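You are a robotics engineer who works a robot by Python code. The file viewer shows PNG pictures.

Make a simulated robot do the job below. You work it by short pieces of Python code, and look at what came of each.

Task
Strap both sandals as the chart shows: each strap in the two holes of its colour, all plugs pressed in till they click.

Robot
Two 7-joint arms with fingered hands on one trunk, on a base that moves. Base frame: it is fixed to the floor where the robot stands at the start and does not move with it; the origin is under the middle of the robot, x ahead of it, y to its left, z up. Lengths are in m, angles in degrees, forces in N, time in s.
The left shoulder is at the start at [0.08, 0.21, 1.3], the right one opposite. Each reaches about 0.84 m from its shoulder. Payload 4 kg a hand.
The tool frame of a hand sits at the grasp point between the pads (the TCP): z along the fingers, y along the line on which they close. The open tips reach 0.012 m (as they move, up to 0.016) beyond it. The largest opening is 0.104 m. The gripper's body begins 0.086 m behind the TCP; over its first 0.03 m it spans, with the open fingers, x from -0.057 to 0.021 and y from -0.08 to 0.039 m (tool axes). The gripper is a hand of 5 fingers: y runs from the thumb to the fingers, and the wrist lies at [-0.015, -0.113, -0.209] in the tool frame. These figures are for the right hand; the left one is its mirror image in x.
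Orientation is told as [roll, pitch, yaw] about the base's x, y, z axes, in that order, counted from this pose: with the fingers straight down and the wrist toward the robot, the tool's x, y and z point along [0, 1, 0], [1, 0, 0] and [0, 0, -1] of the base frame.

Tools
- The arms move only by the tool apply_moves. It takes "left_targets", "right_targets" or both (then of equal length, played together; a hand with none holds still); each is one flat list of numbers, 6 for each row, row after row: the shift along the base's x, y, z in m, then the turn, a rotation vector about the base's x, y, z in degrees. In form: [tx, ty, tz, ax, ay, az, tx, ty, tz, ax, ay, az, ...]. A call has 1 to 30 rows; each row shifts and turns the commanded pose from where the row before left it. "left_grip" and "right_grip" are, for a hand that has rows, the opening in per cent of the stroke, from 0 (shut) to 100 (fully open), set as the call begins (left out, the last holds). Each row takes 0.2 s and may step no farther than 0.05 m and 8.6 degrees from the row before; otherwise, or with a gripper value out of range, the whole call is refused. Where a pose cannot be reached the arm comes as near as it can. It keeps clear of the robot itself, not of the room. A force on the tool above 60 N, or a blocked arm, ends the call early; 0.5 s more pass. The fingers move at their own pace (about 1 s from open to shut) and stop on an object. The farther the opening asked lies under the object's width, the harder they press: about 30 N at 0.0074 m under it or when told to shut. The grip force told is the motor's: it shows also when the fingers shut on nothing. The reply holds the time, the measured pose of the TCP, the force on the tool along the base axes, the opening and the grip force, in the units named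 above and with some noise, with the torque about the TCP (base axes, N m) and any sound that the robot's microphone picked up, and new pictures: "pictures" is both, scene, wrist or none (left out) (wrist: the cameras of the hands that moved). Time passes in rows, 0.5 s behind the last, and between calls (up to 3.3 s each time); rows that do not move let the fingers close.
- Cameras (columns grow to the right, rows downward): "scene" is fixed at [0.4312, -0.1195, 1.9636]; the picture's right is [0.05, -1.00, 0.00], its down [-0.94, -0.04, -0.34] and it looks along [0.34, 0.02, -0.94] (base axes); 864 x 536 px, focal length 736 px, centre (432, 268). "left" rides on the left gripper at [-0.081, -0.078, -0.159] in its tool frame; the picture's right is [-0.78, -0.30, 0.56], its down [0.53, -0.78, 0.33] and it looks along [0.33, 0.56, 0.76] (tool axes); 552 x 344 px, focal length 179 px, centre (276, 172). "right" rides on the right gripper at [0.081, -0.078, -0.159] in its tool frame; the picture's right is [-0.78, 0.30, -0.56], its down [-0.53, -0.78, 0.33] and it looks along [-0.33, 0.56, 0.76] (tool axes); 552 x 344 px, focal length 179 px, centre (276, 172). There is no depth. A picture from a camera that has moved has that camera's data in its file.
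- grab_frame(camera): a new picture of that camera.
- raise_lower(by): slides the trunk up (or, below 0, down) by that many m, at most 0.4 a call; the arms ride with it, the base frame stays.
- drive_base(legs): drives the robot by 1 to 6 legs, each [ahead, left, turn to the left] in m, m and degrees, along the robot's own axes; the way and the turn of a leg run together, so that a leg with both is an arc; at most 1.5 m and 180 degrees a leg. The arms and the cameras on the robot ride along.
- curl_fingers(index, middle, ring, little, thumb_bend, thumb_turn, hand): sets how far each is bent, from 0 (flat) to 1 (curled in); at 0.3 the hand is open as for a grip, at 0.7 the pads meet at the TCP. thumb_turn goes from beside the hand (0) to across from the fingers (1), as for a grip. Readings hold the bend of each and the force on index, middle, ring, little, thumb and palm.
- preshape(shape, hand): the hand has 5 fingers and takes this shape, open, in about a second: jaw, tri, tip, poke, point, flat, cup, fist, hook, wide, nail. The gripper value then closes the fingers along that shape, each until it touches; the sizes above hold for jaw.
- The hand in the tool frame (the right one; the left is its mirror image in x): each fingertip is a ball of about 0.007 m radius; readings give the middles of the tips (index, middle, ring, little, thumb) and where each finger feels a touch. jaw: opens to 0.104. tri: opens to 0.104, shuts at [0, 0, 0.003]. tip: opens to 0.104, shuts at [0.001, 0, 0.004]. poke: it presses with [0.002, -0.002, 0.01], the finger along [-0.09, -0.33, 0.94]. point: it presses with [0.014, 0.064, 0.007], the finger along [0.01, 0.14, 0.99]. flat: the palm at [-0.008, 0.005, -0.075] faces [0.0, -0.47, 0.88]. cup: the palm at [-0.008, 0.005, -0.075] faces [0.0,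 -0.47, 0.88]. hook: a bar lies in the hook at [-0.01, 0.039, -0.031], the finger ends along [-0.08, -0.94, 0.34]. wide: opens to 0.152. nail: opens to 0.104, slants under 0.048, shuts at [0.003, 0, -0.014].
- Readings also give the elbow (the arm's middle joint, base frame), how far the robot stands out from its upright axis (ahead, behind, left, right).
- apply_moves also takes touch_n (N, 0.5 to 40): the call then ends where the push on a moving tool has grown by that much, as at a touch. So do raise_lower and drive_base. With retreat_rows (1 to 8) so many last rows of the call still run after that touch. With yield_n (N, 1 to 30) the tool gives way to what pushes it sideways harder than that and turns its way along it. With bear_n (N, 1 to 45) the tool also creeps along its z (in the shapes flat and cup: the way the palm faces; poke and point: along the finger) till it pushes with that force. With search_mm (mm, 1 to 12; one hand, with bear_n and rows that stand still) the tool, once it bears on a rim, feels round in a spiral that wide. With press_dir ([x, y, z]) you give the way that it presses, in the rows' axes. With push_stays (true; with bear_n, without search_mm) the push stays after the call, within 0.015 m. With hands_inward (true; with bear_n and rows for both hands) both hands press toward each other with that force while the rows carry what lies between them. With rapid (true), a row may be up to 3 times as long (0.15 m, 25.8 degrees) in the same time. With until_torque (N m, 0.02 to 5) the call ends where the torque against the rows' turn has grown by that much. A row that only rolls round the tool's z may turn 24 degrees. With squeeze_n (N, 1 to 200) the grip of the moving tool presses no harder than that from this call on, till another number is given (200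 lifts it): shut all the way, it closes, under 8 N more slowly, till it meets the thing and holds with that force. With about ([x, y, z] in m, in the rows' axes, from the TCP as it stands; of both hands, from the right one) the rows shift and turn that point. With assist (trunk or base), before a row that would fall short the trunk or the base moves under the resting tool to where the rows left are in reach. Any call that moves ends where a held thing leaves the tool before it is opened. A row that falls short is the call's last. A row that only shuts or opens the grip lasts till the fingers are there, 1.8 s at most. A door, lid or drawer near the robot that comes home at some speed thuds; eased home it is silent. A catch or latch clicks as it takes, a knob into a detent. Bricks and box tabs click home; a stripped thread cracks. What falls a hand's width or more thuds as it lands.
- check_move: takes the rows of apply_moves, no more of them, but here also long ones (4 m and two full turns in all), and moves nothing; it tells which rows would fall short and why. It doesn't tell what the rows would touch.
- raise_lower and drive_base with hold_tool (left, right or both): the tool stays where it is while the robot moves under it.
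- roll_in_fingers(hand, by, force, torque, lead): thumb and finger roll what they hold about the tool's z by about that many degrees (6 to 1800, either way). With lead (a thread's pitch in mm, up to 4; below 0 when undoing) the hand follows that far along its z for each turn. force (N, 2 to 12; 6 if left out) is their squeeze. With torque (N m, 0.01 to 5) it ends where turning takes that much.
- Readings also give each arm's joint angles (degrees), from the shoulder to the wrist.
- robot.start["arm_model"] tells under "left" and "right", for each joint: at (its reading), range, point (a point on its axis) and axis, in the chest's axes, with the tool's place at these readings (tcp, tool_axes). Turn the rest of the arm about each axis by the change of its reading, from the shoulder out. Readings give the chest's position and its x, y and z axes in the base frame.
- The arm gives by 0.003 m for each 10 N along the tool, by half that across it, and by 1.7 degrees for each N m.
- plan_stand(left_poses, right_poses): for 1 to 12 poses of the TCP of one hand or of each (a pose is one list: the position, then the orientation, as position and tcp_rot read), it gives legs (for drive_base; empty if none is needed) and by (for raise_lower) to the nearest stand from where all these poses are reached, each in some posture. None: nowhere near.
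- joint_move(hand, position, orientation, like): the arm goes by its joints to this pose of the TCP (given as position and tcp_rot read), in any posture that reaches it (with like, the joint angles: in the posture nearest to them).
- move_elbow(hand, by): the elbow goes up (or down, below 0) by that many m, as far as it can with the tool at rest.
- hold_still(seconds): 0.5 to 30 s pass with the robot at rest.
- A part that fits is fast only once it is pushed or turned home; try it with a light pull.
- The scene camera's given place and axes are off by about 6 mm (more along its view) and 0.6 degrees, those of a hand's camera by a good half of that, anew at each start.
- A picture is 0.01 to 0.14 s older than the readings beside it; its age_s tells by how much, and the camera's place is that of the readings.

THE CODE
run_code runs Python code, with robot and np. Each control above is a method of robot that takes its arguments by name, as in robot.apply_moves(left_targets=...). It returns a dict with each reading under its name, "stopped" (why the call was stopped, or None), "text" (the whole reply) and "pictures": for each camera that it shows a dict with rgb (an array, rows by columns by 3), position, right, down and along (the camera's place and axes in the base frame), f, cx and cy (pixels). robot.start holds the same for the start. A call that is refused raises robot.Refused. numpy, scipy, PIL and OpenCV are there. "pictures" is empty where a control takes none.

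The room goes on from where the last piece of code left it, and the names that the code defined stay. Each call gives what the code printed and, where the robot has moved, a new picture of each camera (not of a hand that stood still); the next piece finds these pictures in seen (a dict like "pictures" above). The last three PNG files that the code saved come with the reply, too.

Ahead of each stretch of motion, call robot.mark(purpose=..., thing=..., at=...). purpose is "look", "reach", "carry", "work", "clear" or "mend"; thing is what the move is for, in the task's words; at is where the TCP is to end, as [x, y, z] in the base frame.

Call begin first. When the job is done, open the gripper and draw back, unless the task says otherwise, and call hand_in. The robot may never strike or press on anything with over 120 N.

Request:
begin()

```text
The code runs in /workdir/runs/start0.
t: 0.0
left_position: [0.5954, -0.0061, 1.0482]
left_tcp_rot: [0.1, 0.0, 0.1]
left_contact_force: [-0.2, -0.3, 0.1]
left_ft_torque: [-0.01, 0.01, 0.05]
left_gripper_width: 0.1036
left_gripper_force: 0.0
left_shape: jaw
left_bend: [0.3, 0.3, 0.3, 0.3, 0.3, 0.97]
left_finger forces: [0.1, 0.0, 0.0, 0.0, 0.0, 0.1]
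left_fingertips: [[-0.006, 0.0583, 0.0027], [0.0111, 0.0594, 0.0038], [0.0276, 0.0603, 0.0008], [0.0433, 0.0564, -0.0192], [-0.0005, -0.0588, 0.0021]]
left_joint angles: [-22.3, 47.1, -7.1, 75.8, -11.7, -89.5, 25.3]
left_elbow: [0.27, 0.134, 1.0815]
right_position: [0.32, -0.2846, 1.0519]
right_tcp_rot: [0.0, 0.0, 0.2]
right_contact_force: [0.0, -0.5, -0.5]
right_ft_torque: [-0.01, -0.03, 0.03]
right_gripper_width: 0.1036
right_gripper_force: 0.1
right_shape: jaw
right_bend: [0.3, 0.3, 0.3, 0.3, 0.3, 0.97]
right_finger forces: [0.0, 0.0, 0.1, 0.0, 0.0, 0.1]
right_fingertips: [[0.0056, 0.0578, 0.0029], [-0.011, 0.0587, 0.0042], [-0.0281, 0.0594, -0.0007], [-0.0431, 0.057, -0.0188], [0.0004, -0.0592, 0.0015]]
right_joint angles: [12.9, 5.5, 23.0, 142.0, 20.7, -114.5, -22.2]
right_elbow: [0.0912, -0.2054, 0.998]
trunk travel left (down, up): [-0.675, 0.165]
robot x, y, heading: [0.0001, -0.0008, 0.1]
stands out: [0.671, 0.27, 0.293, 0.347]
chest position: [0.0035, -0.0012, 1.2999]
chest axes: [[1.0, 0.0, -0.0022], [0.0, 1.0, 0.0007], [0.0022, -0.0007, 1.0]]
at 0 s; pictures: scene, right, left
```

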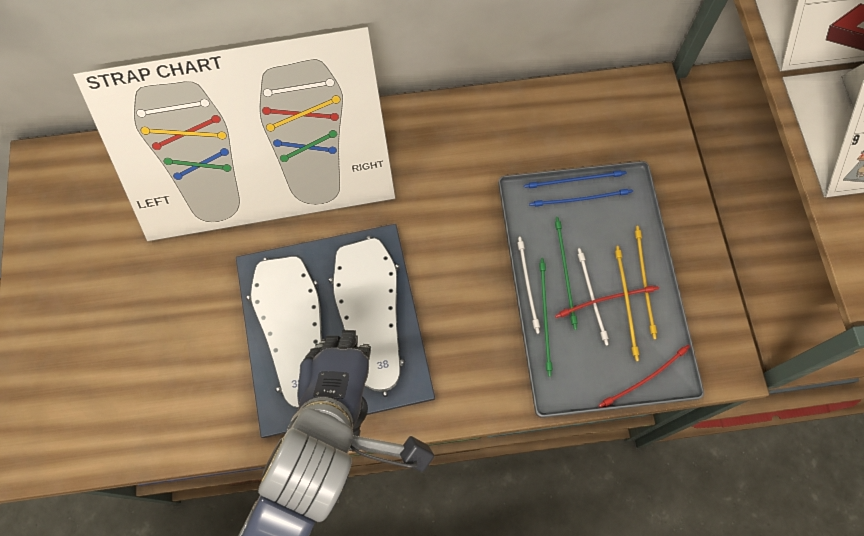

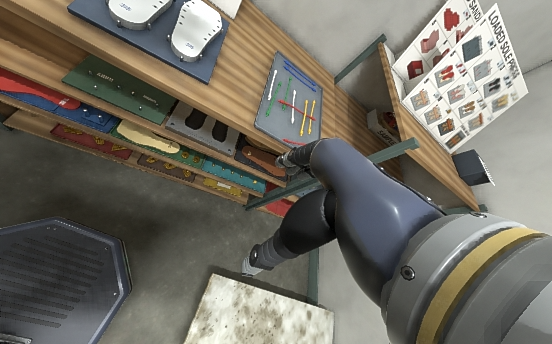

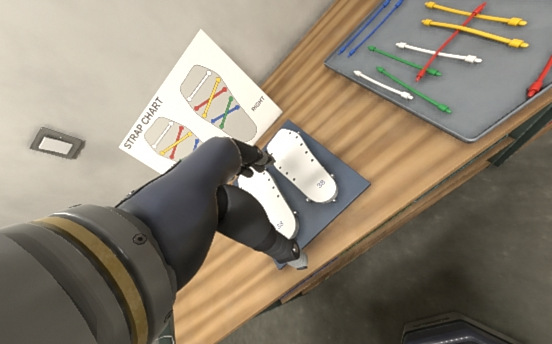

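```python
import numpy as np, cv2, json
from PIL import Image
S=robot.start
print(S.keys())
for k,v in S['pictures'].items():
    print(k,{a:(b if a!='rgb' else b.shape) for a,b in v.items()})
print(S['arm_model'])
def crop(img,x0,y0,x1,y1,s,name,grid=None):
    im=cv2.resize(np.ascontiguousarray(img[y0:y1,x0:x1]),None,fx=s,fy=s,interpolation=cv2.INTER_CUBIC)
    Image.fromarray(im).save(name)
sc=S['pictures']['scene']['rgb']
crop(sc,70,20,400,245,4,'chart.png')
crop(sc,225,215,445,445,5,'soles.png')
crop(sc,490,150,715,425,4,'tray.png')
```

```text
dict_keys(['stopped', 'text', 't', 'left_position', 'left_tcp_rot', 'left_contact_force', 'left_ft_torque', 'left_gripper_width', 'left_gripper_force', 'left_shape', 'left_bend', 'left_finger forces', 'left_fingertips', 'left_joint angles', 'left_elbow', 'right_position', 'right_tcp_rot', 'right_contact_force', 'right_ft_torque', 'right_gripper_width', 'right_gripper_force', 'right_shape', 'right_bend', 'right_finger forces', 'right_fingertips', 'right_joint angles', 'right_elbow', 'trunk travel left (down, up)', 'robot x, y, heading', 'stands out', 'chest position', 'chest axes', 'pictures', 'arm_model'])
scene {'position': array([ 0.4312, -0.1195,  1.9636]), 'right': array([ 0.0468, -0.9989,  0.    ]), 'down': array([-0.9377, -0.0439, -0.3447]), 'along': array([ 0.3443,  0.0161, -0.9387]), 'f': 736.3, 'cx': 432.0, 'cy': 268.0, 'age_s': 0.064, 'rgb': (536, 864, 3)}
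right {'position': array([ 0.2431, -0.2025,  1.2108]), 'right': array([ 0.2964, -0.7758,  0.5571]), 'down': array([-0.7775, -0.5348, -0.331 ]), 'along': array([ 0.5547, -0.335 , -0.7616]), 'f': 179.1, 'cx': 276.0, 'cy': 172.0, 'age_s': 0.082, 'rgb': (344, 552, 3)}
left {'position': array([ 0.5177, -0.0874,  1.2074]), 'right': array([-0.2964, -0.7755, -0.5576]), 'down': array([-0.7773,  0.535 , -0.3309]), 'along': array([ 0.5549,  0.3354, -0.7612]), 'f': 179.1, 'cx': 276.0, 'cy': 172.0, 'age_s': 0.09, 'rgb': (344, 552, 3)}
{'left': {'at': [-22.34, 47.07, -7.08, 75.78, -11.67, -89.48, 25.33], 'range': [[-107.0, 107.0], [-66.0, 124.0], [-147.0, 147.0], [2.0, 147.0], [-164.0, 164.0], [-115.0, 115.0], [-172.0, 172.0]], 'point': [[0.077, 0.211, 0.0701], [0.0772, 0.2109, 0.0001], [0.1382, 0.1858, -0.061], [0.2692, 0.1347, -0.2183], [0.3286, 0.0972, -0.1498], [0.4766, 0.01, -0.0399], [0.5189, 0.01, -0.0956]], 'axis': [[-0.0022, 0.0007, 1.0], [-0.3801, -0.9249, -0.0002], [-0.6787, 0.2788, 0.6794], [-0.4547, -0.886, -0.0906], [-0.7258, 0.4276, -0.5389], [-0.3409, -0.904, -0.2581], [-0.6041, 0.0003, 0.7969]], 'slides': [False, False, False, False, False, False, False], 'tcp': [0.5907, -0.0051, -0.2488], 'tool_axes': [[0.0, 1.0, -0.0004], [1.0, 0.0, 0.0029], [0.0029, -0.0004, -1.0]]}, 'right': {'at': [12.91, 5.49, 22.98, 142.05, 20.72, -114.49, -22.17], 'range': [[-107.0, 107.0], [-66.0, 124.0], [-147.0, 147.0], [2.0, 147.0], [-164.0, 164.0], [-115.0, 115.0], [-172.0, 172.0]], 'point': [[0.077, -0.209, 0.0704], [0.0772, -0.2091, 0.0004], [0.0857, -0.2111, -0.0892], [0.0897, -0.204, -0.2999], [0.1161, -0.2274, -0.2085], [0.2019, -0.2973, -0.0371], [0.2442, -0.2974, -0.0928]], 'axis': [[0.0022, -0.0007, -1.0], [-0.2234, -0.9747, 0.0002], [0.0954, -0.0221, -0.9952], [-0.5845, -0.8105,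 -0.038], [0.4204, -0.3426, 0.8402], [-0.301, -0.9262, -0.227], [0.6047, -0.0013, -0.7965]], 'slides': [False, False, False, False, False, False, False], 'tcp': [0.3161, -0.2826, -0.2459], 'tool_axes': [[0.0006, 1.0, -0.0012], [1.0, -0.0006, 0.0036], [0.0036, -0.0012, -1.0]]}}
at 0 s; pictures: chart.png, soles.png, tray.png
```

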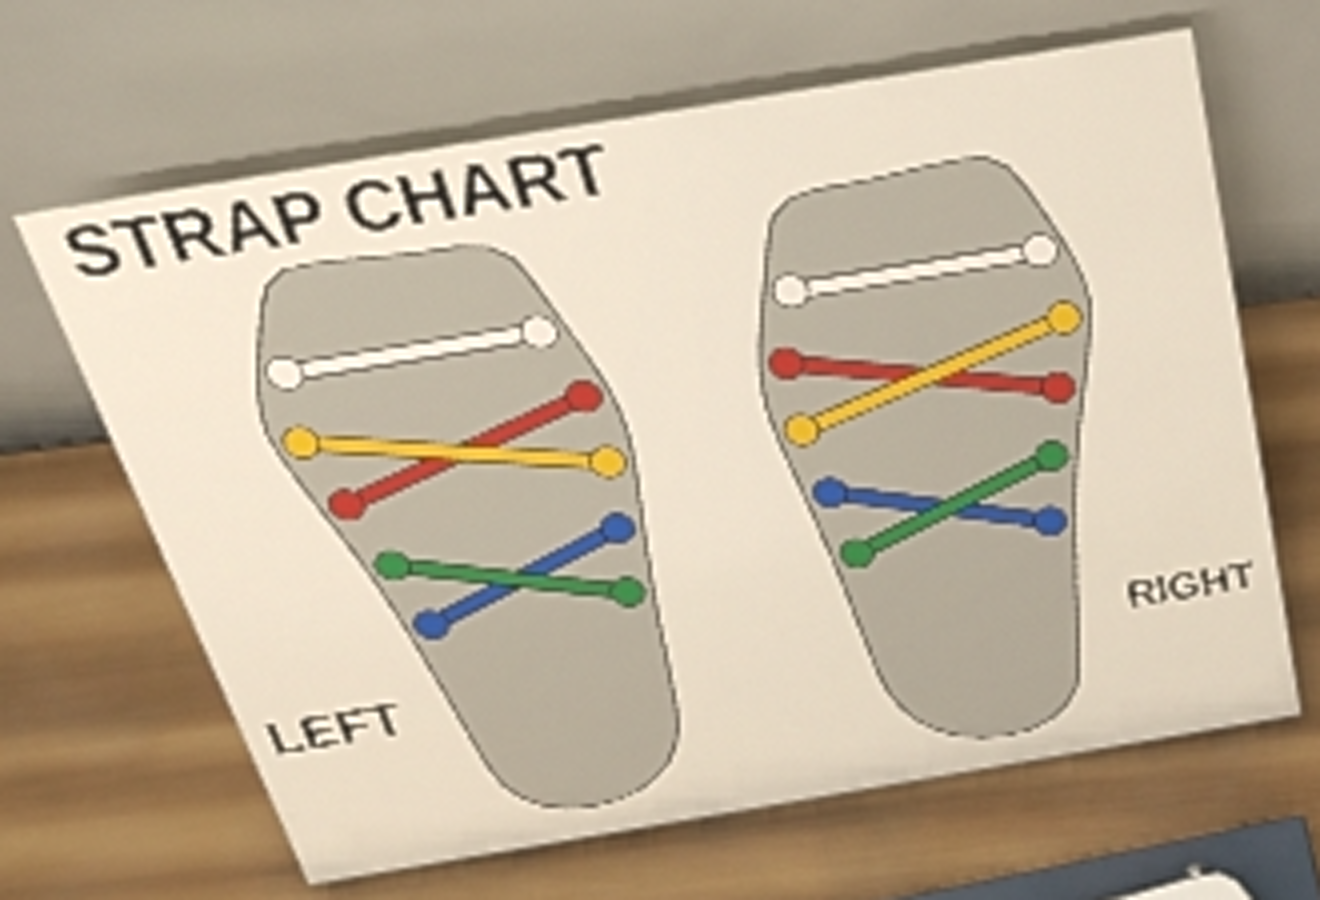

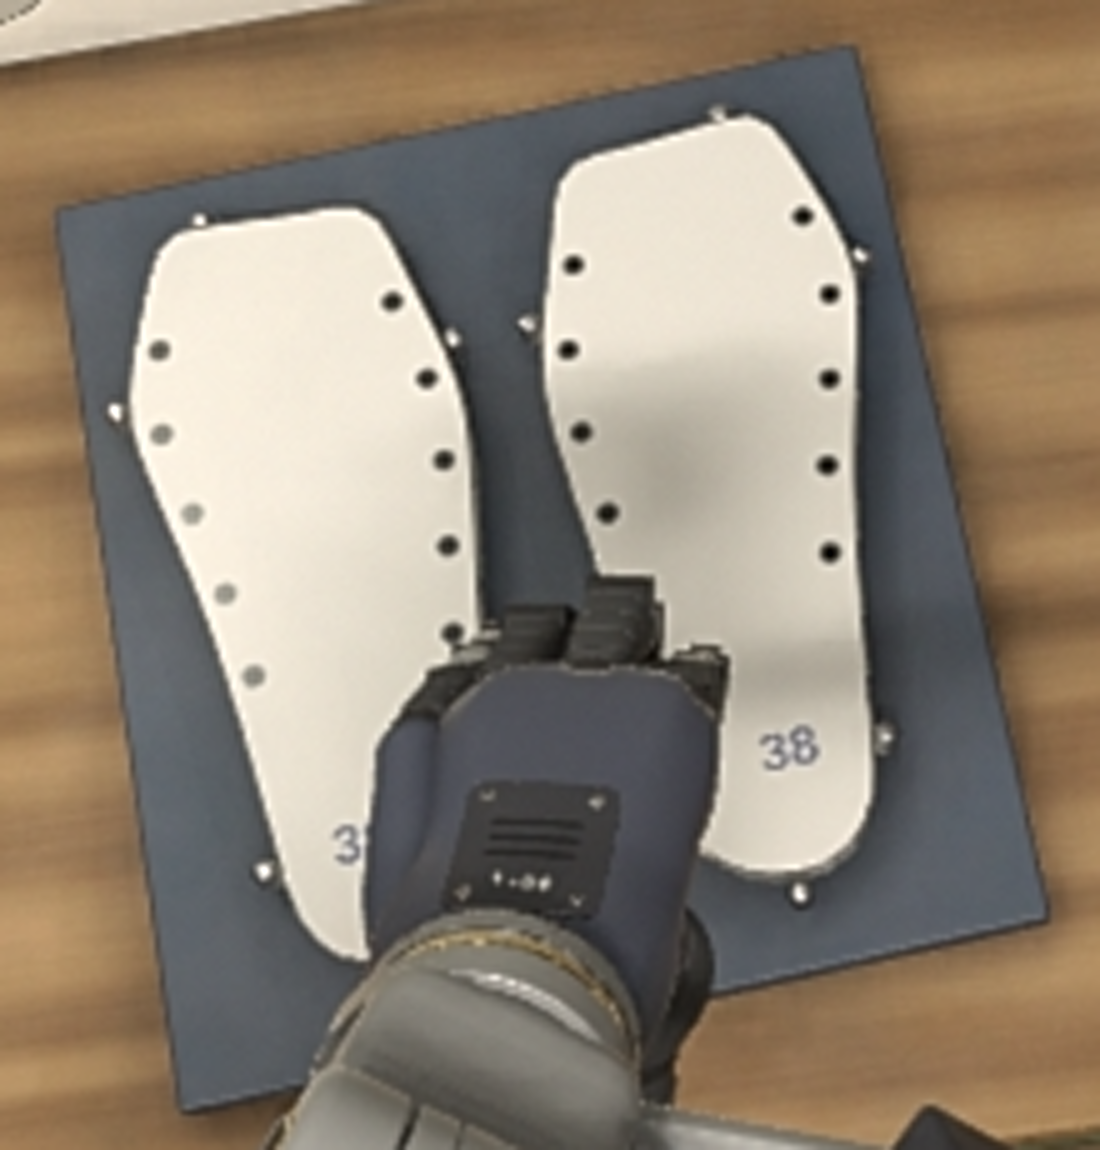

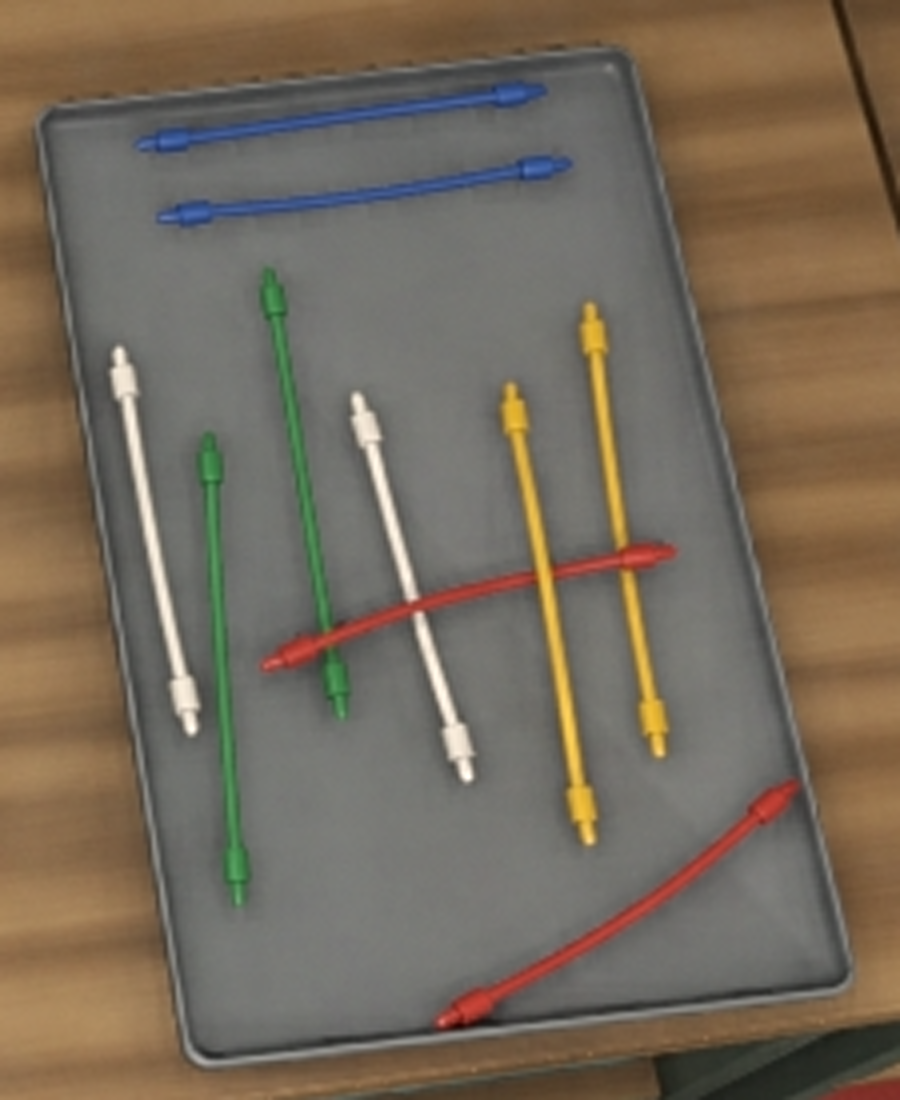

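```python
L=S['pictures']['left']['rgb'];R=S['pictures']['right']['rgb']
crop(L,310,0,552,160,5,'l1.png')
crop(L,225,110,385,270,7,'l2.png')
crop(R,60,0,340,170,5,'r1.png')
```

```text
at 0 s; pictures: l1.png, l2.png, r1.png
```

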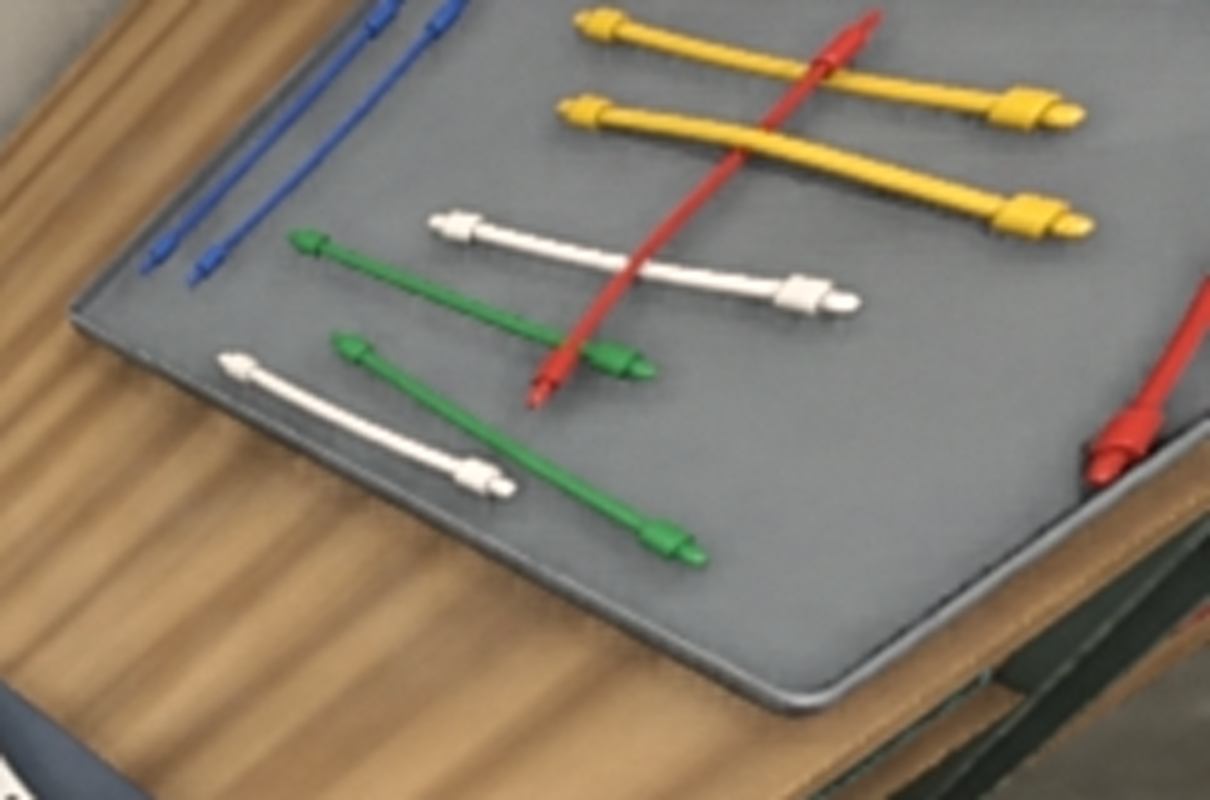

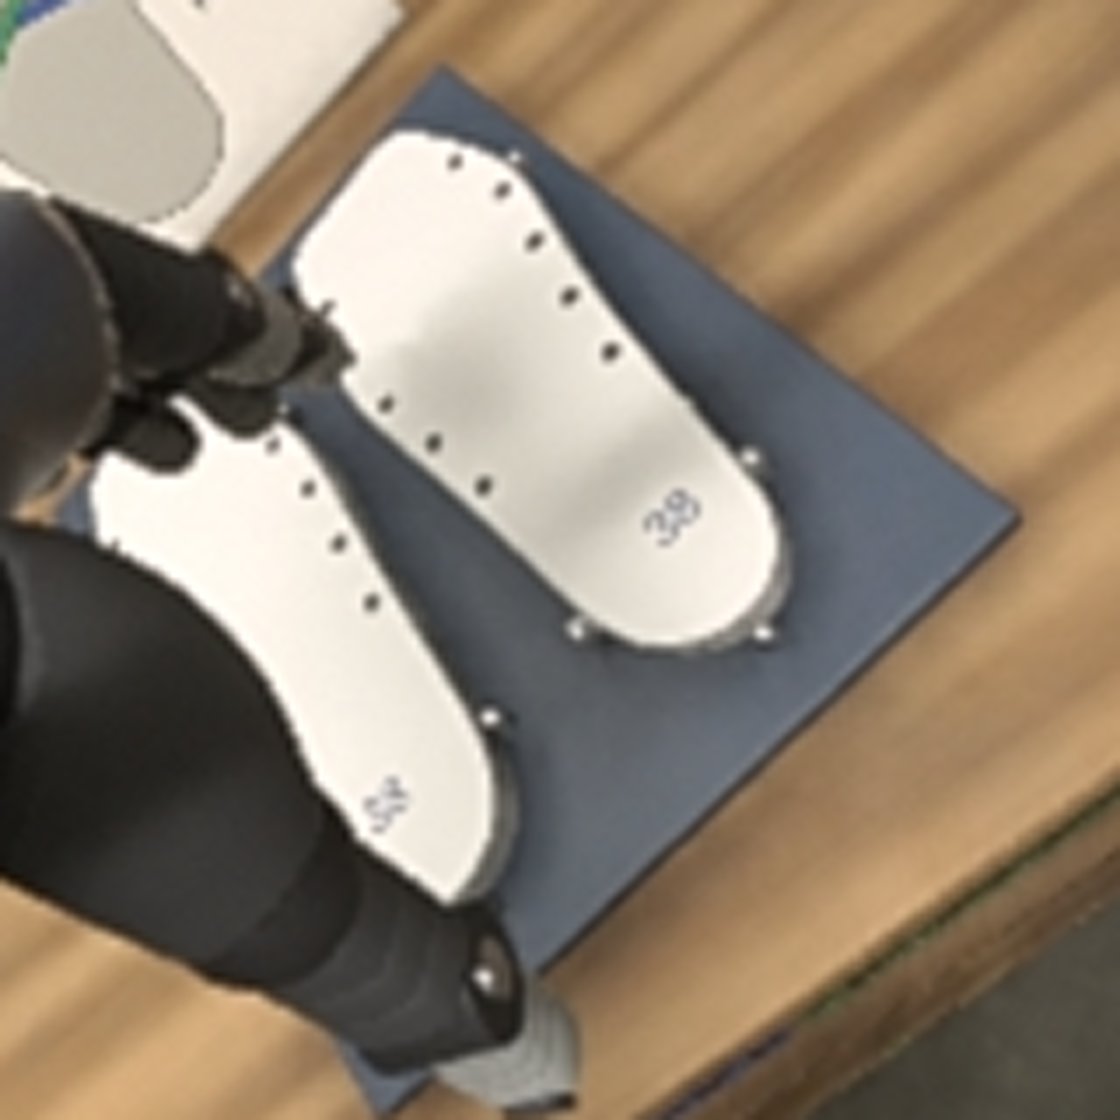

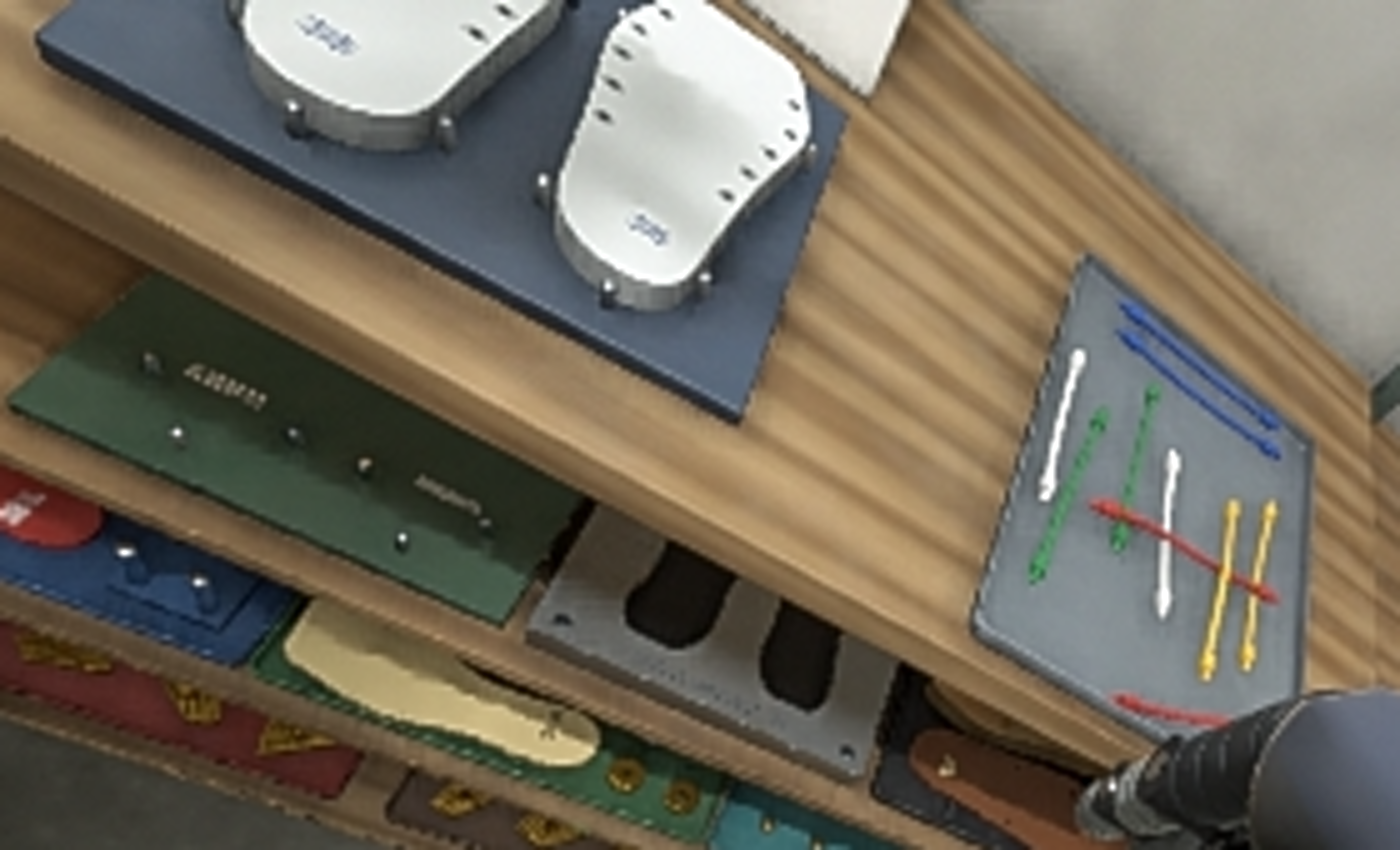

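```python
from scipy.spatial.transform import Rotation as Rot
np.set_printoptions(precision=4,suppress=True,linewidth=160)
def ray(c,u,v):
    d=np.array(c['along'])+np.array(c['right'])*(u-c['cx'])/c['f']+np.array(c['down'])*(v-c['cy'])/c['f']
    return np.array(c['position']),d/np.linalg.norm(d)
def proj(c,p):
    d=np.array(p)-c['position']; z=d@c['along']
    return np.stack([c['cx']+c['f']*(d@c['right'])/z,c['cy']+c['f']*(d@c['down'])/z],-1)
def onz(c,u,v,z):
    o,d=ray(c,u,v); return o+d*(z-o[2])/d[2]
def tri(rays):
    A=np.zeros((3,3));b=np.zeros(3)
    for o,d in rays:
        M=np.eye(3)-np.outer(d,d);A+=M;b+=M@o
    p=np.linalg.solve(A,b)
    return p,[round(float(np.linalg.norm(np.cross(p-o,d))),4) for o,d in rays]
def uc(u,v,x0,y0,s): return x0+(u+.5)/s,y0+(v+.5)/s
C0=S['pictures']
sH=[(802,215),(829,293),(829,378),(827,465),(829,552),(573,264),(581,431),(608,512)]
lH=[(455,161),(502,190),(534,240),(569,295),(610,350),(327,307),(386,404),(433,442)]
rH=[(795,105),(790,134),(769,153),(748,174),(726,194),(667,14),(623,52),(613,84)]
for a,b,c in zip(sH,lH,rH):
    rs=[ray(C0['scene'],*uc(*a,225,215,5)),ray(C0['left'],*uc(*b,225,110,7)),ray(C0['right'],*uc(*c,60,0,5))]
    print(tri(rs),tri(rs[1:])[0],tri(rs[:2])[0])
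print('tray')
sT=[(123,380),(184,694),(210,461),(235,864),(367,427),(457,743),(514,412),(582,803),(594,334),(653,720)]
lT=[(237,365),(476,474),(351,347),(665,539),(459,226),(803,296),(587,112),(1030,216),(602,24),(1025,109)]
rT=[(1078,361),(1046,486),(1101,420),(1038,571),(1173,462),(1163,603),(1234,511),(1208,665),(1271,513),(1248,657)]
for a,b,c in zip(sT,lT,rT):
    rs=[ray(C0['scene'],*uc(*a,490,150,4)),ray(C0['left'],*uc(*b,310,0,5)),ray(C0['right'],*uc(*c,60,0,5))]
    print(tri(rs),tri(rs[1:])[0],tri(rs[:2])[0])
```

```text
(array([ 0.8486, -0.0148,  0.857 ]), [0.0104, 0.0038, 0.0087]) [ 0.8583 -0.0068  0.8487] [ 0.846  -0.0196  0.8653]
(array([ 0.8229, -0.0253,  0.8565]), [0.0102, 0.0041, 0.0086]) [ 0.8326 -0.0174  0.8478] [ 0.8198 -0.0301  0.8661]
(array([ 0.7946, -0.027 ,  0.8565]), [0.0103, 0.0045, 0.0087]) [ 0.8051 -0.0187  0.8465] [ 0.7904 -0.0321  0.8691]
(array([ 0.7664, -0.0287,  0.8561]), [0.0098, 0.0048, 0.0081]) [ 0.7769 -0.0205  0.8455] [ 0.7611 -0.0339  0.8717]
(array([ 0.7379, -0.0315,  0.8572]), [0.0097, 0.0045, 0.0084]) [ 0.7469 -0.0236  0.8475] [ 0.7324 -0.037   0.8751]
(array([0.8275, 0.0561, 0.8575]), [0.0095, 0.0036, 0.0083]) [0.8405 0.0673 0.8457] [0.8238 0.05   0.8686]
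(array([0.7719, 0.0483, 0.8581]), [0.0092, 0.0038, 0.0083]) [0.7834 0.0593 0.8461] [0.767  0.0413 0.8733]
(array([0.7465, 0.0377, 0.8574]), [0.0092, 0.0042, 0.0087]) [0.7582 0.0488 0.8445] [0.7406 0.0299 0.8766]
tray
(array([ 0.8966, -0.2333,  0.8306]), [0.0123, 0.0065, 0.0074]) [ 0.9053 -0.2286  0.825 ] [ 0.8977 -0.2371  0.8309]
(array([ 0.7652, -0.2601,  0.8254]), [0.0116, 0.0055, 0.008]) [ 0.7697 -0.2553  0.8226] [ 0.7686 -0.2659  0.8196]
(array([ 0.864 , -0.27  ,  0.8272]), [0.012, 0.0054, 0.0078]) [ 0.8678 -0.2647  0.8252] [ 0.8671 -0.2752  0.8234]
(array([ 0.6986, -0.2824,  0.8202]), [0.0102, 0.0048, 0.007]) [ 0.7019 -0.2781  0.8186] [ 0.7028 -0.2897  0.8086]
(array([ 0.8821, -0.3333,  0.8297]), [0.0133, 0.0057, 0.0082]) [ 0.8841 -0.3268  0.8295] [ 0.8867 -0.3404  0.8227]
(array([ 0.7528, -0.3706,  0.822 ]), [0.0112, 0.0054, 0.007]) [ 0.7566 -0.366   0.8209] [ 0.7563 -0.3782  0.8134]
(array([ 0.8933, -0.3965,  0.8269]), [0.012, 0.0052, 0.0072]) [ 0.8948 -0.3904  0.8272] [ 0.8975 -0.4036  0.8199]
(array([ 0.7309, -0.42  ,  0.822 ]), [0.0107, 0.0047, 0.0068]) [ 0.7333 -0.4147  0.8225] [ 0.7341 -0.4288  0.8118]
(array([ 0.9307, -0.4306,  0.8267]), [0.013, 0.0058, 0.0079]) [ 0.9331 -0.4243  0.8266] [ 0.9343 -0.4376  0.8215]
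(array([ 0.7667, -0.4495,  0.8229]), [0.0113, 0.0054, 0.0067]) [ 0.7703 -0.4448  0.8224] [ 0.7696 -0.4576  0.8148]
at 0 s; pictures: none, as the robot has not moved
```

```python
import time
crop(L,190,125,320,285,7,'lf.png')
crop(R,225,125,355,285,7,'rf.png')
Image.fromarray(np.hstack([np.array(Image.open('lf.png')),np.array(Image.open('rf.png'))])).save('f.png')
crop(sc,280,320,440,480,6,'hs.png')
# table edge
for u,v in [(0,501),(200,476),(400,447),(768,397),(674,63),(10,141)]:
    print('edge',onz(C0['scene'],u,v,0.815))
for u,v in [(147,240),(395,198)]: print('chart foot',onz(C0['scene'],u,v,0.815))
for u,v in [(237,257),(396,224),(435,399),(262,437)]: print('jig',onz(C0['scene'],u,v,0.825))
for u,v in [(500,178),(647,162),(703,397),(539,415)]: print('tray',onz(C0['scene'],u,v,0.825))
# chart top corners
print(tri([ray(C0['scene'],368,27),ray(C0['left'],201,29)]))
print(tri([ray(C0['scene'],74,74),ray(C0['left'],119,146)]))
print(tri([ray(C0['scene'],395,198),ray(C0['left'],283,112)]))
print([m for m in dir(robot) if not m.startswith('_')])
```

```text
edge [0.4532 0.5254 0.815 ]
edge [0.5029 0.2335 0.815 ]
edge [ 0.5596 -0.0646  0.815 ]
edge [ 0.6627 -0.6339  0.815 ]
edge [ 1.2773 -0.5284  0.815 ]
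edge [1.0572 0.6593 0.815 ]
chart foot [0.8802 0.3824 0.815 ]
chart foot [ 0.9778 -0.0302  0.815 ]
jig [0.8531 0.2236 0.825 ]
jig [ 0.9248 -0.0357  0.825 ]
jig [ 0.6335 -0.1147  0.825 ]
jig [0.5635 0.1452 0.825 ]
tray [ 1.0195 -0.2094  0.825 ]
tray [ 1.0625 -0.4643  0.825 ]
tray [ 0.656  -0.5289  0.825 ]
tray [ 0.6164 -0.2753  0.825 ]
(array([1.1175, 0.0125, 1.086 ]), [0.0075, 0.0075])
(array([1.0167, 0.4129, 1.0874]), [0.0028, 0.0028])
(array([ 0.9692, -0.0241,  0.8307]), [0.0073, 0.0073])
['Refused', 'start']
at 0 s; pictures: rf.png, f.png, hs.png
```

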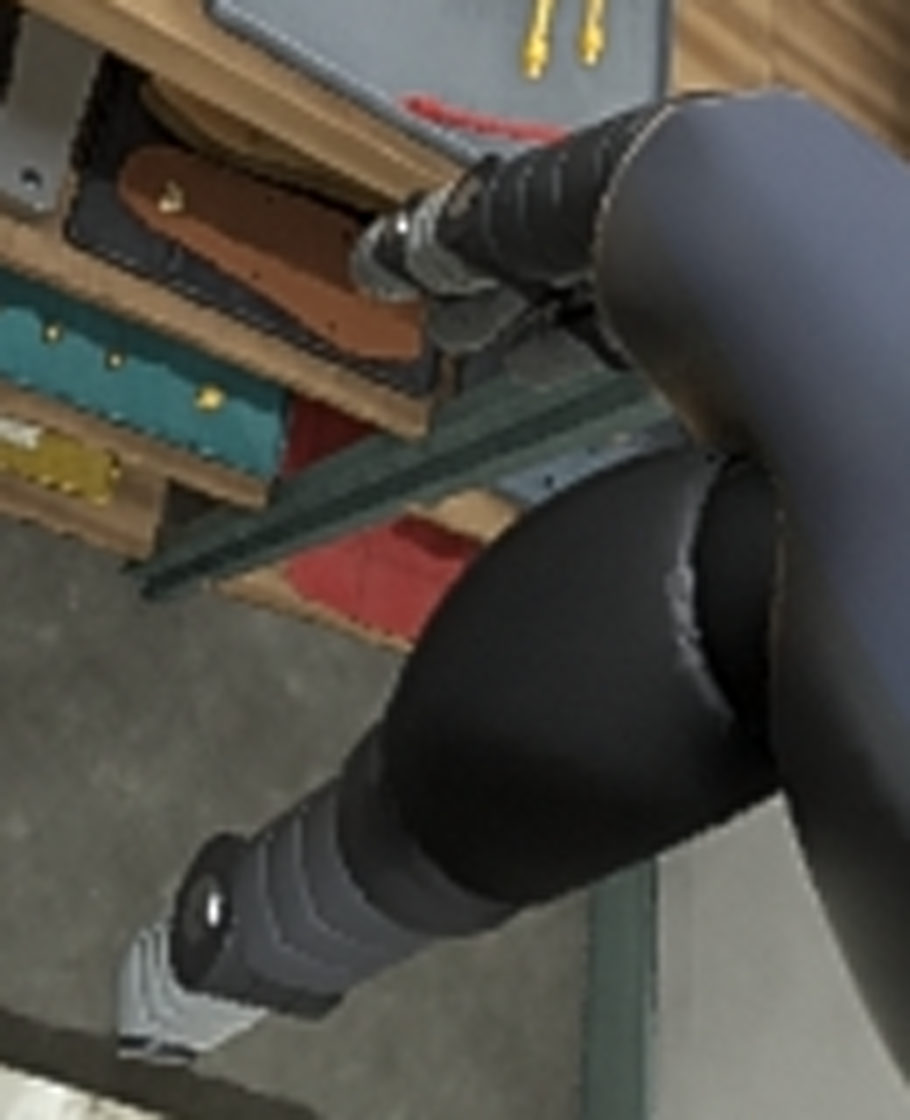

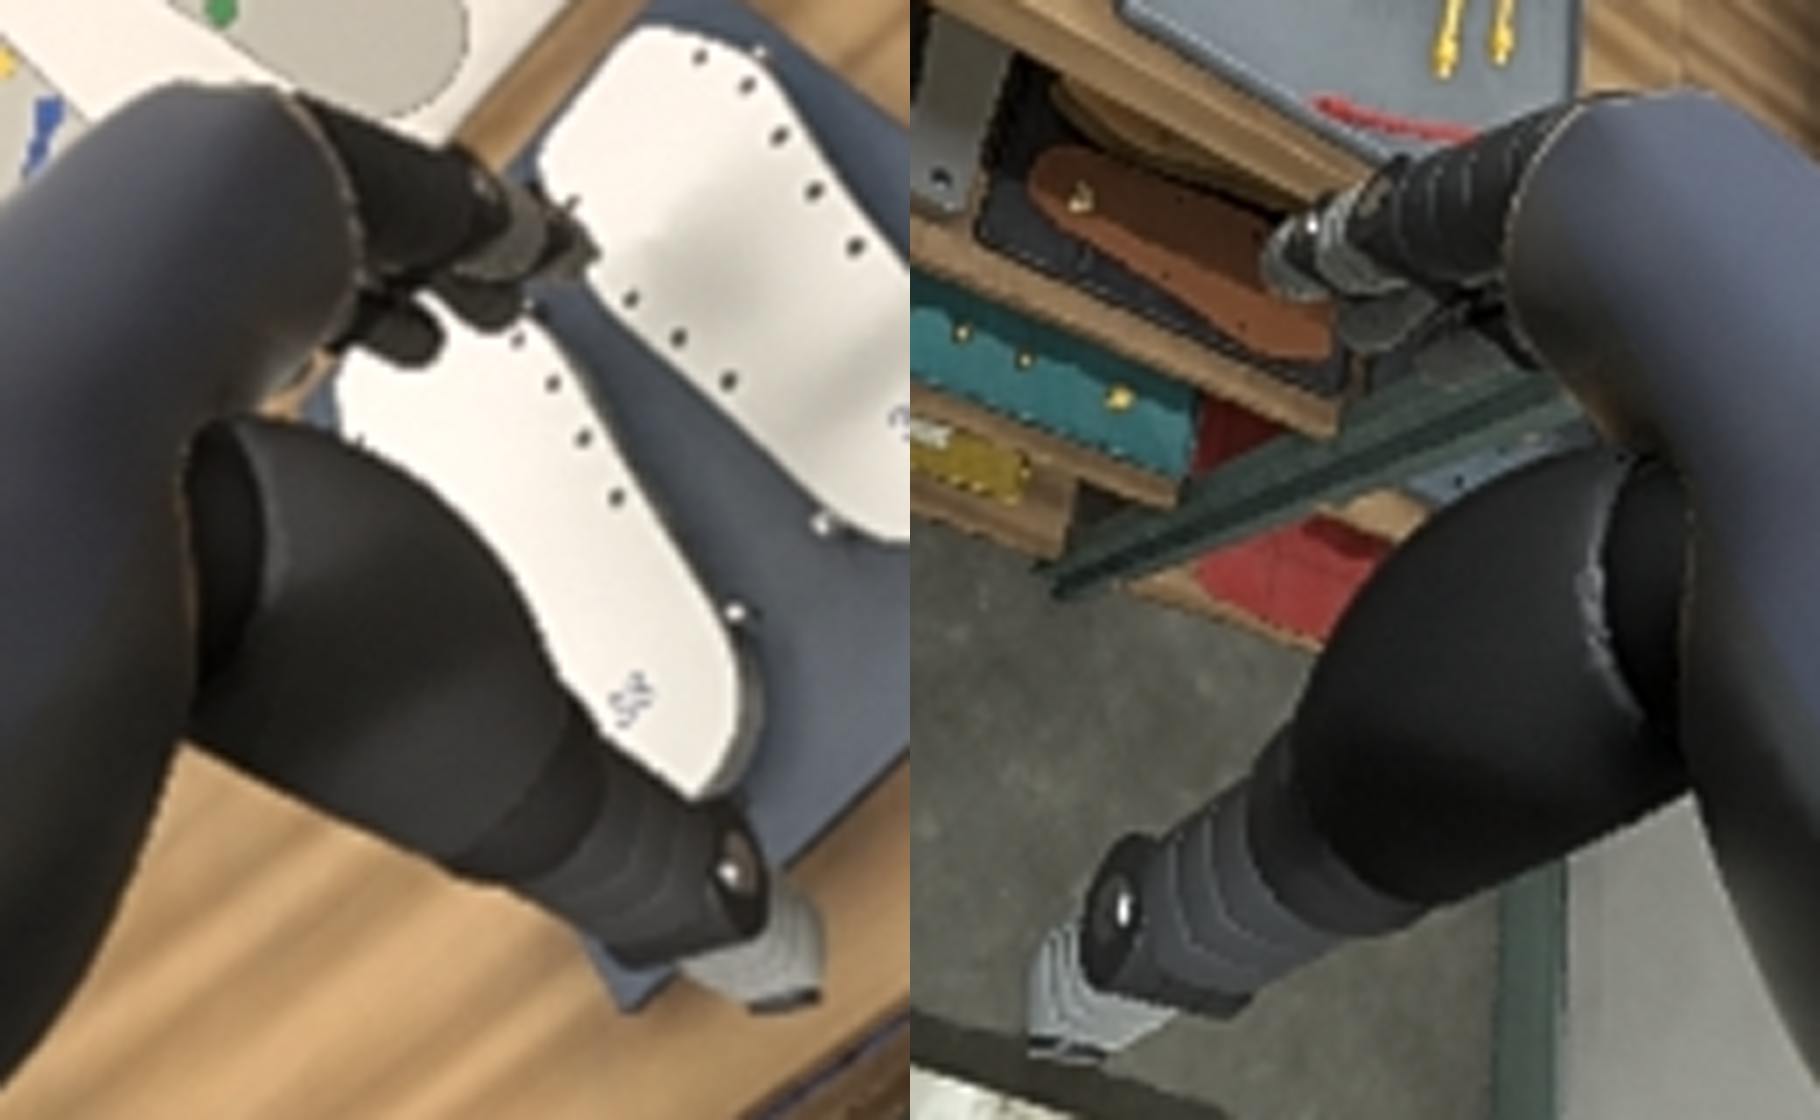

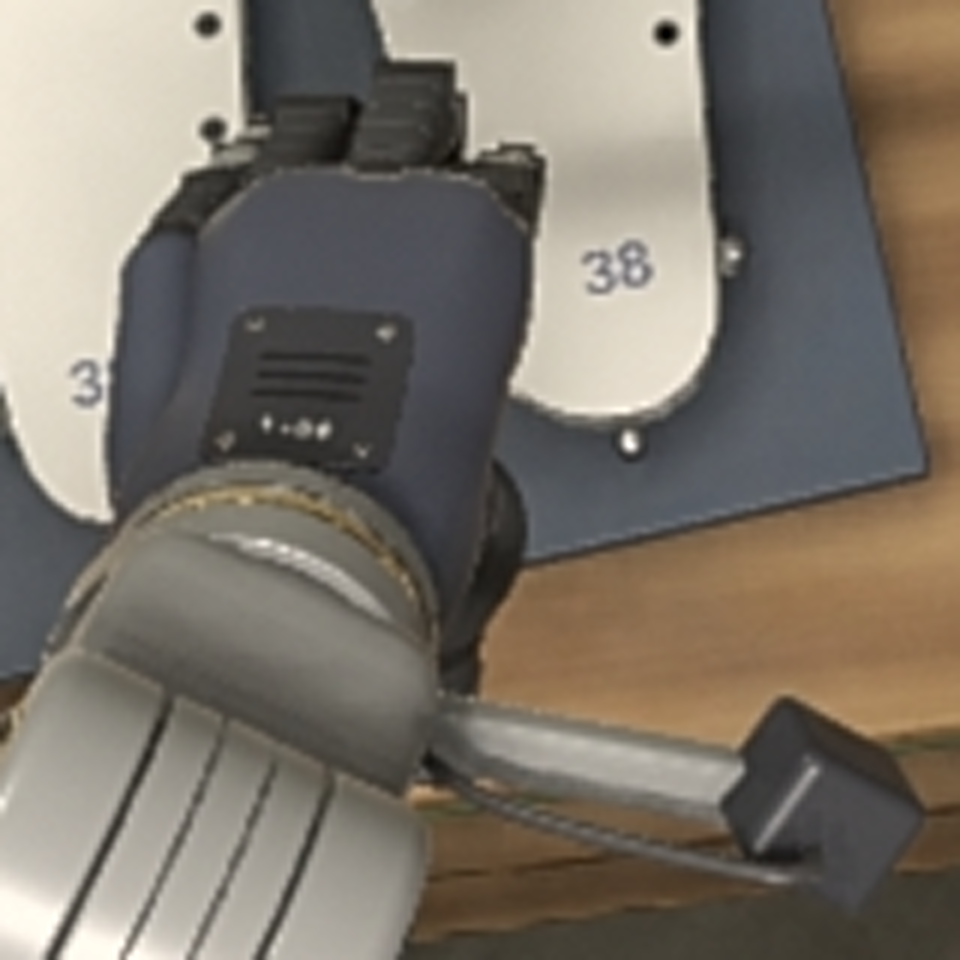

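```python
from scipy.optimize import least_squares
R0=np.array([[0,1,0],[1,0,0],[0,0,-1.]]).T
def RM(rpy): return Rot.from_euler('xyz',rpy,degrees=True).as_matrix()@R0
def RPY(R): return Rot.from_matrix(R@R0.T).as_euler('xyz',degrees=True)
AM={h:{k:np.array(v,float) for k,v in S['arm_model'][h].items()} for h in('left','right')}
def rod(a,t):
    K=np.array([[0,-a[2],a[1]],[a[2],0,-a[0]],[-a[1],a[0],0]]);return np.eye(3)+np.sin(t)*K+(1-np.cos(t))*K@K
for h in AM:
    AM[h]['axis']/=np.linalg.norm(AM[h]['axis'],axis=1)[:,None]
    u,_,vt=np.linalg.svd(AM[h]['tool_axes'].T);AM[h]['Rt']=u@vt
def fk(h,q):
    m=AM[h];Rr=np.eye(3);t=np.zeros(3);pts=[];axs=[]
    for i in range(7):
        p=m['point'][i];a=m['axis'][i]
        pts.append(Rr@p+t);axs.append(Rr@a)
        Ri=rod(a,np.radians(q[i]-m['at'][i]))
        t=t+Rr@(p-Ri@p);Rr=Rr@Ri
    return Rr@m['tcp']+t,Rr@m['Rt'],np.array(pts),np.array(axs)
def ik(h,p,R,q0,margin=4,it=60):
    lo=AM[h]['range'][:,0]+margin;hi=AM[h]['range'][:,1]-margin
    q=np.clip(np.array(q0,float),lo,hi);mid=(lo+hi)/2
    for k in range(it):
        pp,RR,pts,axs=fk(h,q)
        e=np.r_[p-pp,0.3*Rot.from_matrix(R@RR.T).as_rotvec()]
        if np.linalg.norm(e)<3e-4 and k>8: break
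        J=np.vstack([np.cross(axs,pp-pts).T,0.3*axs.T])
        w=np.ones(7)
        for _ in range(2):
            Jw=J*w
            Ji=Jw.T@np.linalg.inv(Jw@Jw.T+1e-4*np.eye(6))
            n=-0.15*(((q-mid)/(hi-lo)*2)**5) if k<it-15 else np.zeros(7)
            dq=np.degrees(Ji@e+w*(n-Ji@(Jw@n)))
            bad=((q<=lo+1e-6)&(dq<0))|((q>=hi-1e-6)&(dq>0))
            if not bad.any():break
            w[bad]=0
        dq*=min(1,15/np.abs(dq).max())
        q=np.clip(q+dq,lo,hi)
    pp,RR,pts,axs=fk(h,q)
    return q,np.linalg.norm(np.r_[p-pp,0.3*Rot.from_matrix(R@RR.T).as_rotvec()]),pts
def inchest(st,p,rpy):
    x,y,th,z=st;Rz=rod(np.array([0,0,1.]),np.radians(th))
    return Rz.T@(np.array(p)-[x,y,z]),Rz.T@RM(rpy)
def test(st,h,p,rpy,seeds=None):
    pc,Rc=inchest(st,p,rpy);best=None
    s=1 if h=='right' else -1
    for q0 in seeds or [[-22,47,-7,76,-12,-60,25] if h=='left' else [-22,47,7,76,12,-60,-25],[0,30,0,80,0,0,0]]:
        q,e,pts=ik(h,pc,Rc,q0)
        if best is None or e<best[1]-5e-4:best=(q,e,pts)
    return best
poses=[('pick w1','right',[.90,-.233,.83],[-50,0,100]),('pick g1','right',[.865,-.27,.83],[-50,0,93]),('pick y2','right',[.93,-.43,.83],[-50,0,95]),
('pick b1','right',[1.01,-.41,.83],[-50,0,10]),('pick b2','right',[1.04,-.41,.83],[-50,0,10]),('pick r2','right',[.74,-.50,.83],[-50,0,38]),('pick r1','right',[.835,-.45,.83],[-50,0,8]),
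('ins R far','right',[.85,-.015,.865],[40,0,10]),('ins R near','right',[.74,-.03,.865],[40,0,10]),('ins L far','right',[.81,.11,.865],[40,0,10]),('ins L near','right',[.70,.08,.865],[40,0,-30]),
('ins R far-45','right',[.85,-.015,.865],[40,0,-45]),
('l ins L','left',[.79,.18,.865],[-30,0,15]),('l ins R','left',[.83,.056,.865],[-30,0,15]),('l ins R60','left',[.72,.03,.865],[-30,0,60]),('l air','left',[.8,.13,.95],[55,0,15]),('l air2','left',[.8,.2,.88],[50,0,15])]
t=time.time()
for st in [(0.2,-0.1,10,1.3),(0.22,-0.1,10,1.2),(0.24,-0.13,10,1.15),(0.24,-0.1,0,1.25)]:
    print(st)
    for n,h,p,r in poses:
        q,e,pts=test(st,h,p,r);print('  ',n,round(e,3),q.round(),'elbow',(pts[3]+[0,0,st[3]]).round(2))
print(time.time()-t)
```

```text
(0.2, -0.1, 10, 1.3)
   pick w1 0.0 [  18.   40.    4.   31.   62.  -59. -159.] elbow [ 0.24 -0.26  1.06]
   pick g1 0.0 [  20.   28.    6.   48.   59.  -60. -151.] elbow [ 0.19 -0.25  1.03]
   pick y2 0.032 [ 42.  59. -87.   6. -28.  59.   5.] elbow [ 0.25 -0.39  1.14]
   pick b1 0.046 [ 10.  56.  -4.   6. -72. -28.  31.] elbow [ 0.31 -0.25  1.12]
   pick b2 0.07 [ 11.  57.  -6.   6. -69. -26.  29.] elbow [ 0.32 -0.26  1.12]
   pick r2 0.0 [  14.    3.   30.   79.   43.  -34. -117.] elbow [ 0.08 -0.2   1.  ]
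   pick r1 0.0 [  3.  22.  18.  57. -57. -34.  -2.] elbow [ 0.17 -0.21  1.02]
   ins R far 0.0 [-15.  39.  25.  42.  32. -46. -13.] elbow [ 0.24 -0.16  1.06]
   ins R near 0.0 [-25.  15.  24.  74.  34. -51.  -0.] elbow [ 0.13 -0.18  1.01]
   ins L far 0.0 [-29.  41.  23.  38.  23. -34.   5.] elbow [ 0.24 -0.11  1.06]
   ins L near 0.0 [-63.  19.  27.  70. -48. -49. 109.] elbow [ 0.11 -0.13  1.01]
   ins R far-45 0.0 [-47.  35.  44.  52. -61. -38. 103.] elbow [ 0.18 -0.08  1.05]
   l ins L 0.0 [  6.  30.   6.  57.  31. -54.  -8.] elbow [0.21 0.22 1.03]
   l ins R 0.0 [ -9.  34.   3.  52.  21. -44.  12.] elbow [0.23 0.19 1.04]
   l ins R60 0.0 [-35.  13.   3.  80. -38. -63. 100.] elbow [0.12 0.18 1.  ]
   l air 0.0 [-25.  53. -19.  31. -48. -83.  28.] elbow [0.29 0.12 1.1 ]
   l air2 0.0 [-16.  47. -17.  30. -49. -70.  32.] elbow [0.28 0.16 1.08]
(0.22, -0.1, 10, 1.2)
   pick w1 0.0 [  18.   33.    3.   60.   54.  -71. -137.] elbow [ 0.22 -0.25  0.94]
   pick g1 0.0 [  20.   24.    7.   73.   51.  -72. -133.] elbow [ 0.18 -0.24  0.92]
   pick y2 0.0 [  38.   53.    7.   27.   54.  -77. -157.] elbow [ 0.26 -0.35  1.01]
   pick b1 0.0 [  8.  58.   3.  19. -58. -38.   7.] elbow [ 0.32 -0.24  1.02]
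   pick b2 0.014 [  9.  65.  -3.   6. -60. -34.  15.] elbow [ 0.34 -0.25  1.06]
   pick r2 0.0 [  17.    1.   28.  100.   32.  -50. -101.] elbow [ 0.07 -0.2   0.9 ]
   pick r1 0.0 [  4.  19.  14.  80. -39. -49. -22.] elbow [ 0.16 -0.21  0.91]
   ins R far 0.0 [-20.  37.  26.  66.  23. -63.   3.] elbow [ 0.23 -0.15  0.95]
   ins R near 0.0 [-28.  16.  25.  93.  26. -66.  13.] elbow [ 0.13 -0.17  0.91]
   ins L far 0.0 [-34.  39.  23.  62.  13. -52.  20.] elbow [ 0.22 -0.11  0.95]
   ins L near 0.0 [-64.  20.  22.  88. -42. -66.  97.] elbow [ 0.11 -0.13  0.91]
   ins R far-45 0.0 [-50.  34.  36.  73. -48. -56.  90.] elbow [ 0.17 -0.08  0.94]
   l ins L 0.0 [  4.  31.   9.  77.  26. -72.   2.] elbow [0.21 0.22 0.93]
   l ins R 0.0 [-11.  33.   5.  72.  15. -63.  19.] elbow [0.22 0.18 0.94]
   l ins R60 0.0 [-37.  15.   4.  97. -35. -80.  89.] elbow [0.12 0.17 0.91]
   l air 0.0 [-22.  51. -19.  53. -48. -95.  12.] elbow [0.29 0.13 1.  ]
   l air2 0.0 [-13.  43. -17.  56. -46. -84.  14.] elbow [0.26 0.17 0.97]
(0.24, -0.13, 10, 1.15)
   pick w1 0.0 [  15.   31.    2.   74.   51.  -74. -125.] elbow [ 0.21 -0.24  0.88]
   pick g1 0.0 [  17.   22.    5.   86.   48.  -75. -121.] elbow [ 0.17 -0.23  0.87]
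   pick y2 0.0 [  35.   45.    8.   50.   53.  -85. -143.] elbow [ 0.24 -0.32  0.93]
   pick b1 0.0 [  4.  51.   4.  40. -48. -49.  -7.] elbow [ 0.3  -0.22  0.95]
   pick b2 0.0 [  5.  60.   1.  24. -52. -45.   1.] elbow [ 0.33 -0.23  0.98]
   pick r2 0.0 [ 15.  -2.  26. 113.  25. -56. -90.] elbow [ 0.05 -0.19  0.85]
   pick r1 0.0 [  1.  18.  10.  91. -38. -61. -24.] elbow [ 0.15 -0.21  0.86]
   ins R far 0.0 [-25.  38.  25.  74.  18. -68.  12.] elbow [ 0.23 -0.13  0.9 ]
   ins R near 0.0 [-33.  19.  24. 100.  19. -72.  23.] elbow [ 0.14 -0.16  0.86]
   ins L far 0.0 [-38.  42.  22.  67.   7. -58.  28.] elbow [ 0.22 -0.09  0.91]
   ins L near 0.0 [-67.  27.  20.  89. -45. -75.  96.] elbow [ 0.12 -0.1   0.87]
   ins R far-45 0.0 [-53.  37.  33.  77. -49. -65.  90.] elbow [ 0.17 -0.07  0.9 ]
   l ins L 0.0 [  8.  34.  10.  83.  26. -82.   1.] elbow [0.23 0.23 0.89]
   l ins R 0.0 [ -8.  34.   7.  82.  17. -74.  17.] elbow [0.23 0.19 0.89]
   l ins R60 0.0 [-34.  15.   5. 108. -32. -87.  80.] elbow [0.13 0.18 0.86]
   l air 0.0 [ -18.   50.  -19.   66.  -49. -100.    1.] elbow [0.29 0.15 0.94]
   l air2 0.0 [ -9.  41. -17.  69. -45. -88.   3.] elbow [0.26 0.19 0.91]
(0.24, -0.1, 0, 1.25)
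   pick w1 0.0 [   9.   35.   -2.   47.   60.  -62. -145.] elbow [ 0.23 -0.23  0.99]
   pick g1 0.0 [  11.   25.    1.   62.   56.  -62. -139.] elbow [ 0.19 -0.23  0.97]
   pick y2 0.002 [ 31.  62. -85.   6. -31.  63.  10.] elbow [ 0.29 -0.36  1.11]
   pick b1 0.02 [ -2.  60.  -6.   6. -64. -33.  24.] elbow [ 0.33 -0.2   1.09]
   pick b2 0.045 [ -1.  61.  -7.   6. -62. -31.  23.] elbow [ 0.33 -0.21  1.09]
   pick r2 0.0 [  10.   -0.   20.   91.   32.  -39. -102.] elbow [ 0.06 -0.2   0.95]
   pick r1 0.0 [ -5.  20.   9.  69. -47. -44.  -9.] elbow [ 0.16 -0.2   0.96]
   ins R far 0.0 [-27.  38.  22.  52.  27. -52.  -1.] elbow [ 0.23 -0.12  1.  ]
   ins R near 0.0 [-35.  16.  20.  82.  28. -56.  10.] elbow [ 0.13 -0.17  0.96]
   ins L far 0.0 [-40.  41.  19.  47.  17. -41.  16.] elbow [ 0.21 -0.09  1.01]
   ins L near 0.0 [-69.  21.  18.  76. -44. -58. 105.] elbow [ 0.1  -0.12  0.96]
   ins R far-45 0.0 [-56.  35.  33.  60. -53. -48. 100.] elbow [ 0.16 -0.07  1.  ]
   l ins L 0.0 [ 13.  19.  15.  83.  29. -70.  -6.] elbow [0.16 0.22 0.96]
   l ins R 0.0 [ -2.  20.   9.  81.  18. -59.  15.] elbow [0.16 0.2  0.96]
   l ins R60 0.0 [-30.   1.   4. 102. -37. -75.  97.] elbow [0.06 0.22 0.95]
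   l air 0.0 [-13.  37. -15.  67. -54. -95.  12.] elbow [0.24 0.18 1.  ]
   l air2 0.0 [ -4.  29. -12.  67. -52. -81.  15.] elbow [0.2  0.21 0.98]
1.4406285285949707
at 0 s; pictures: none, as the robot has not moved
```

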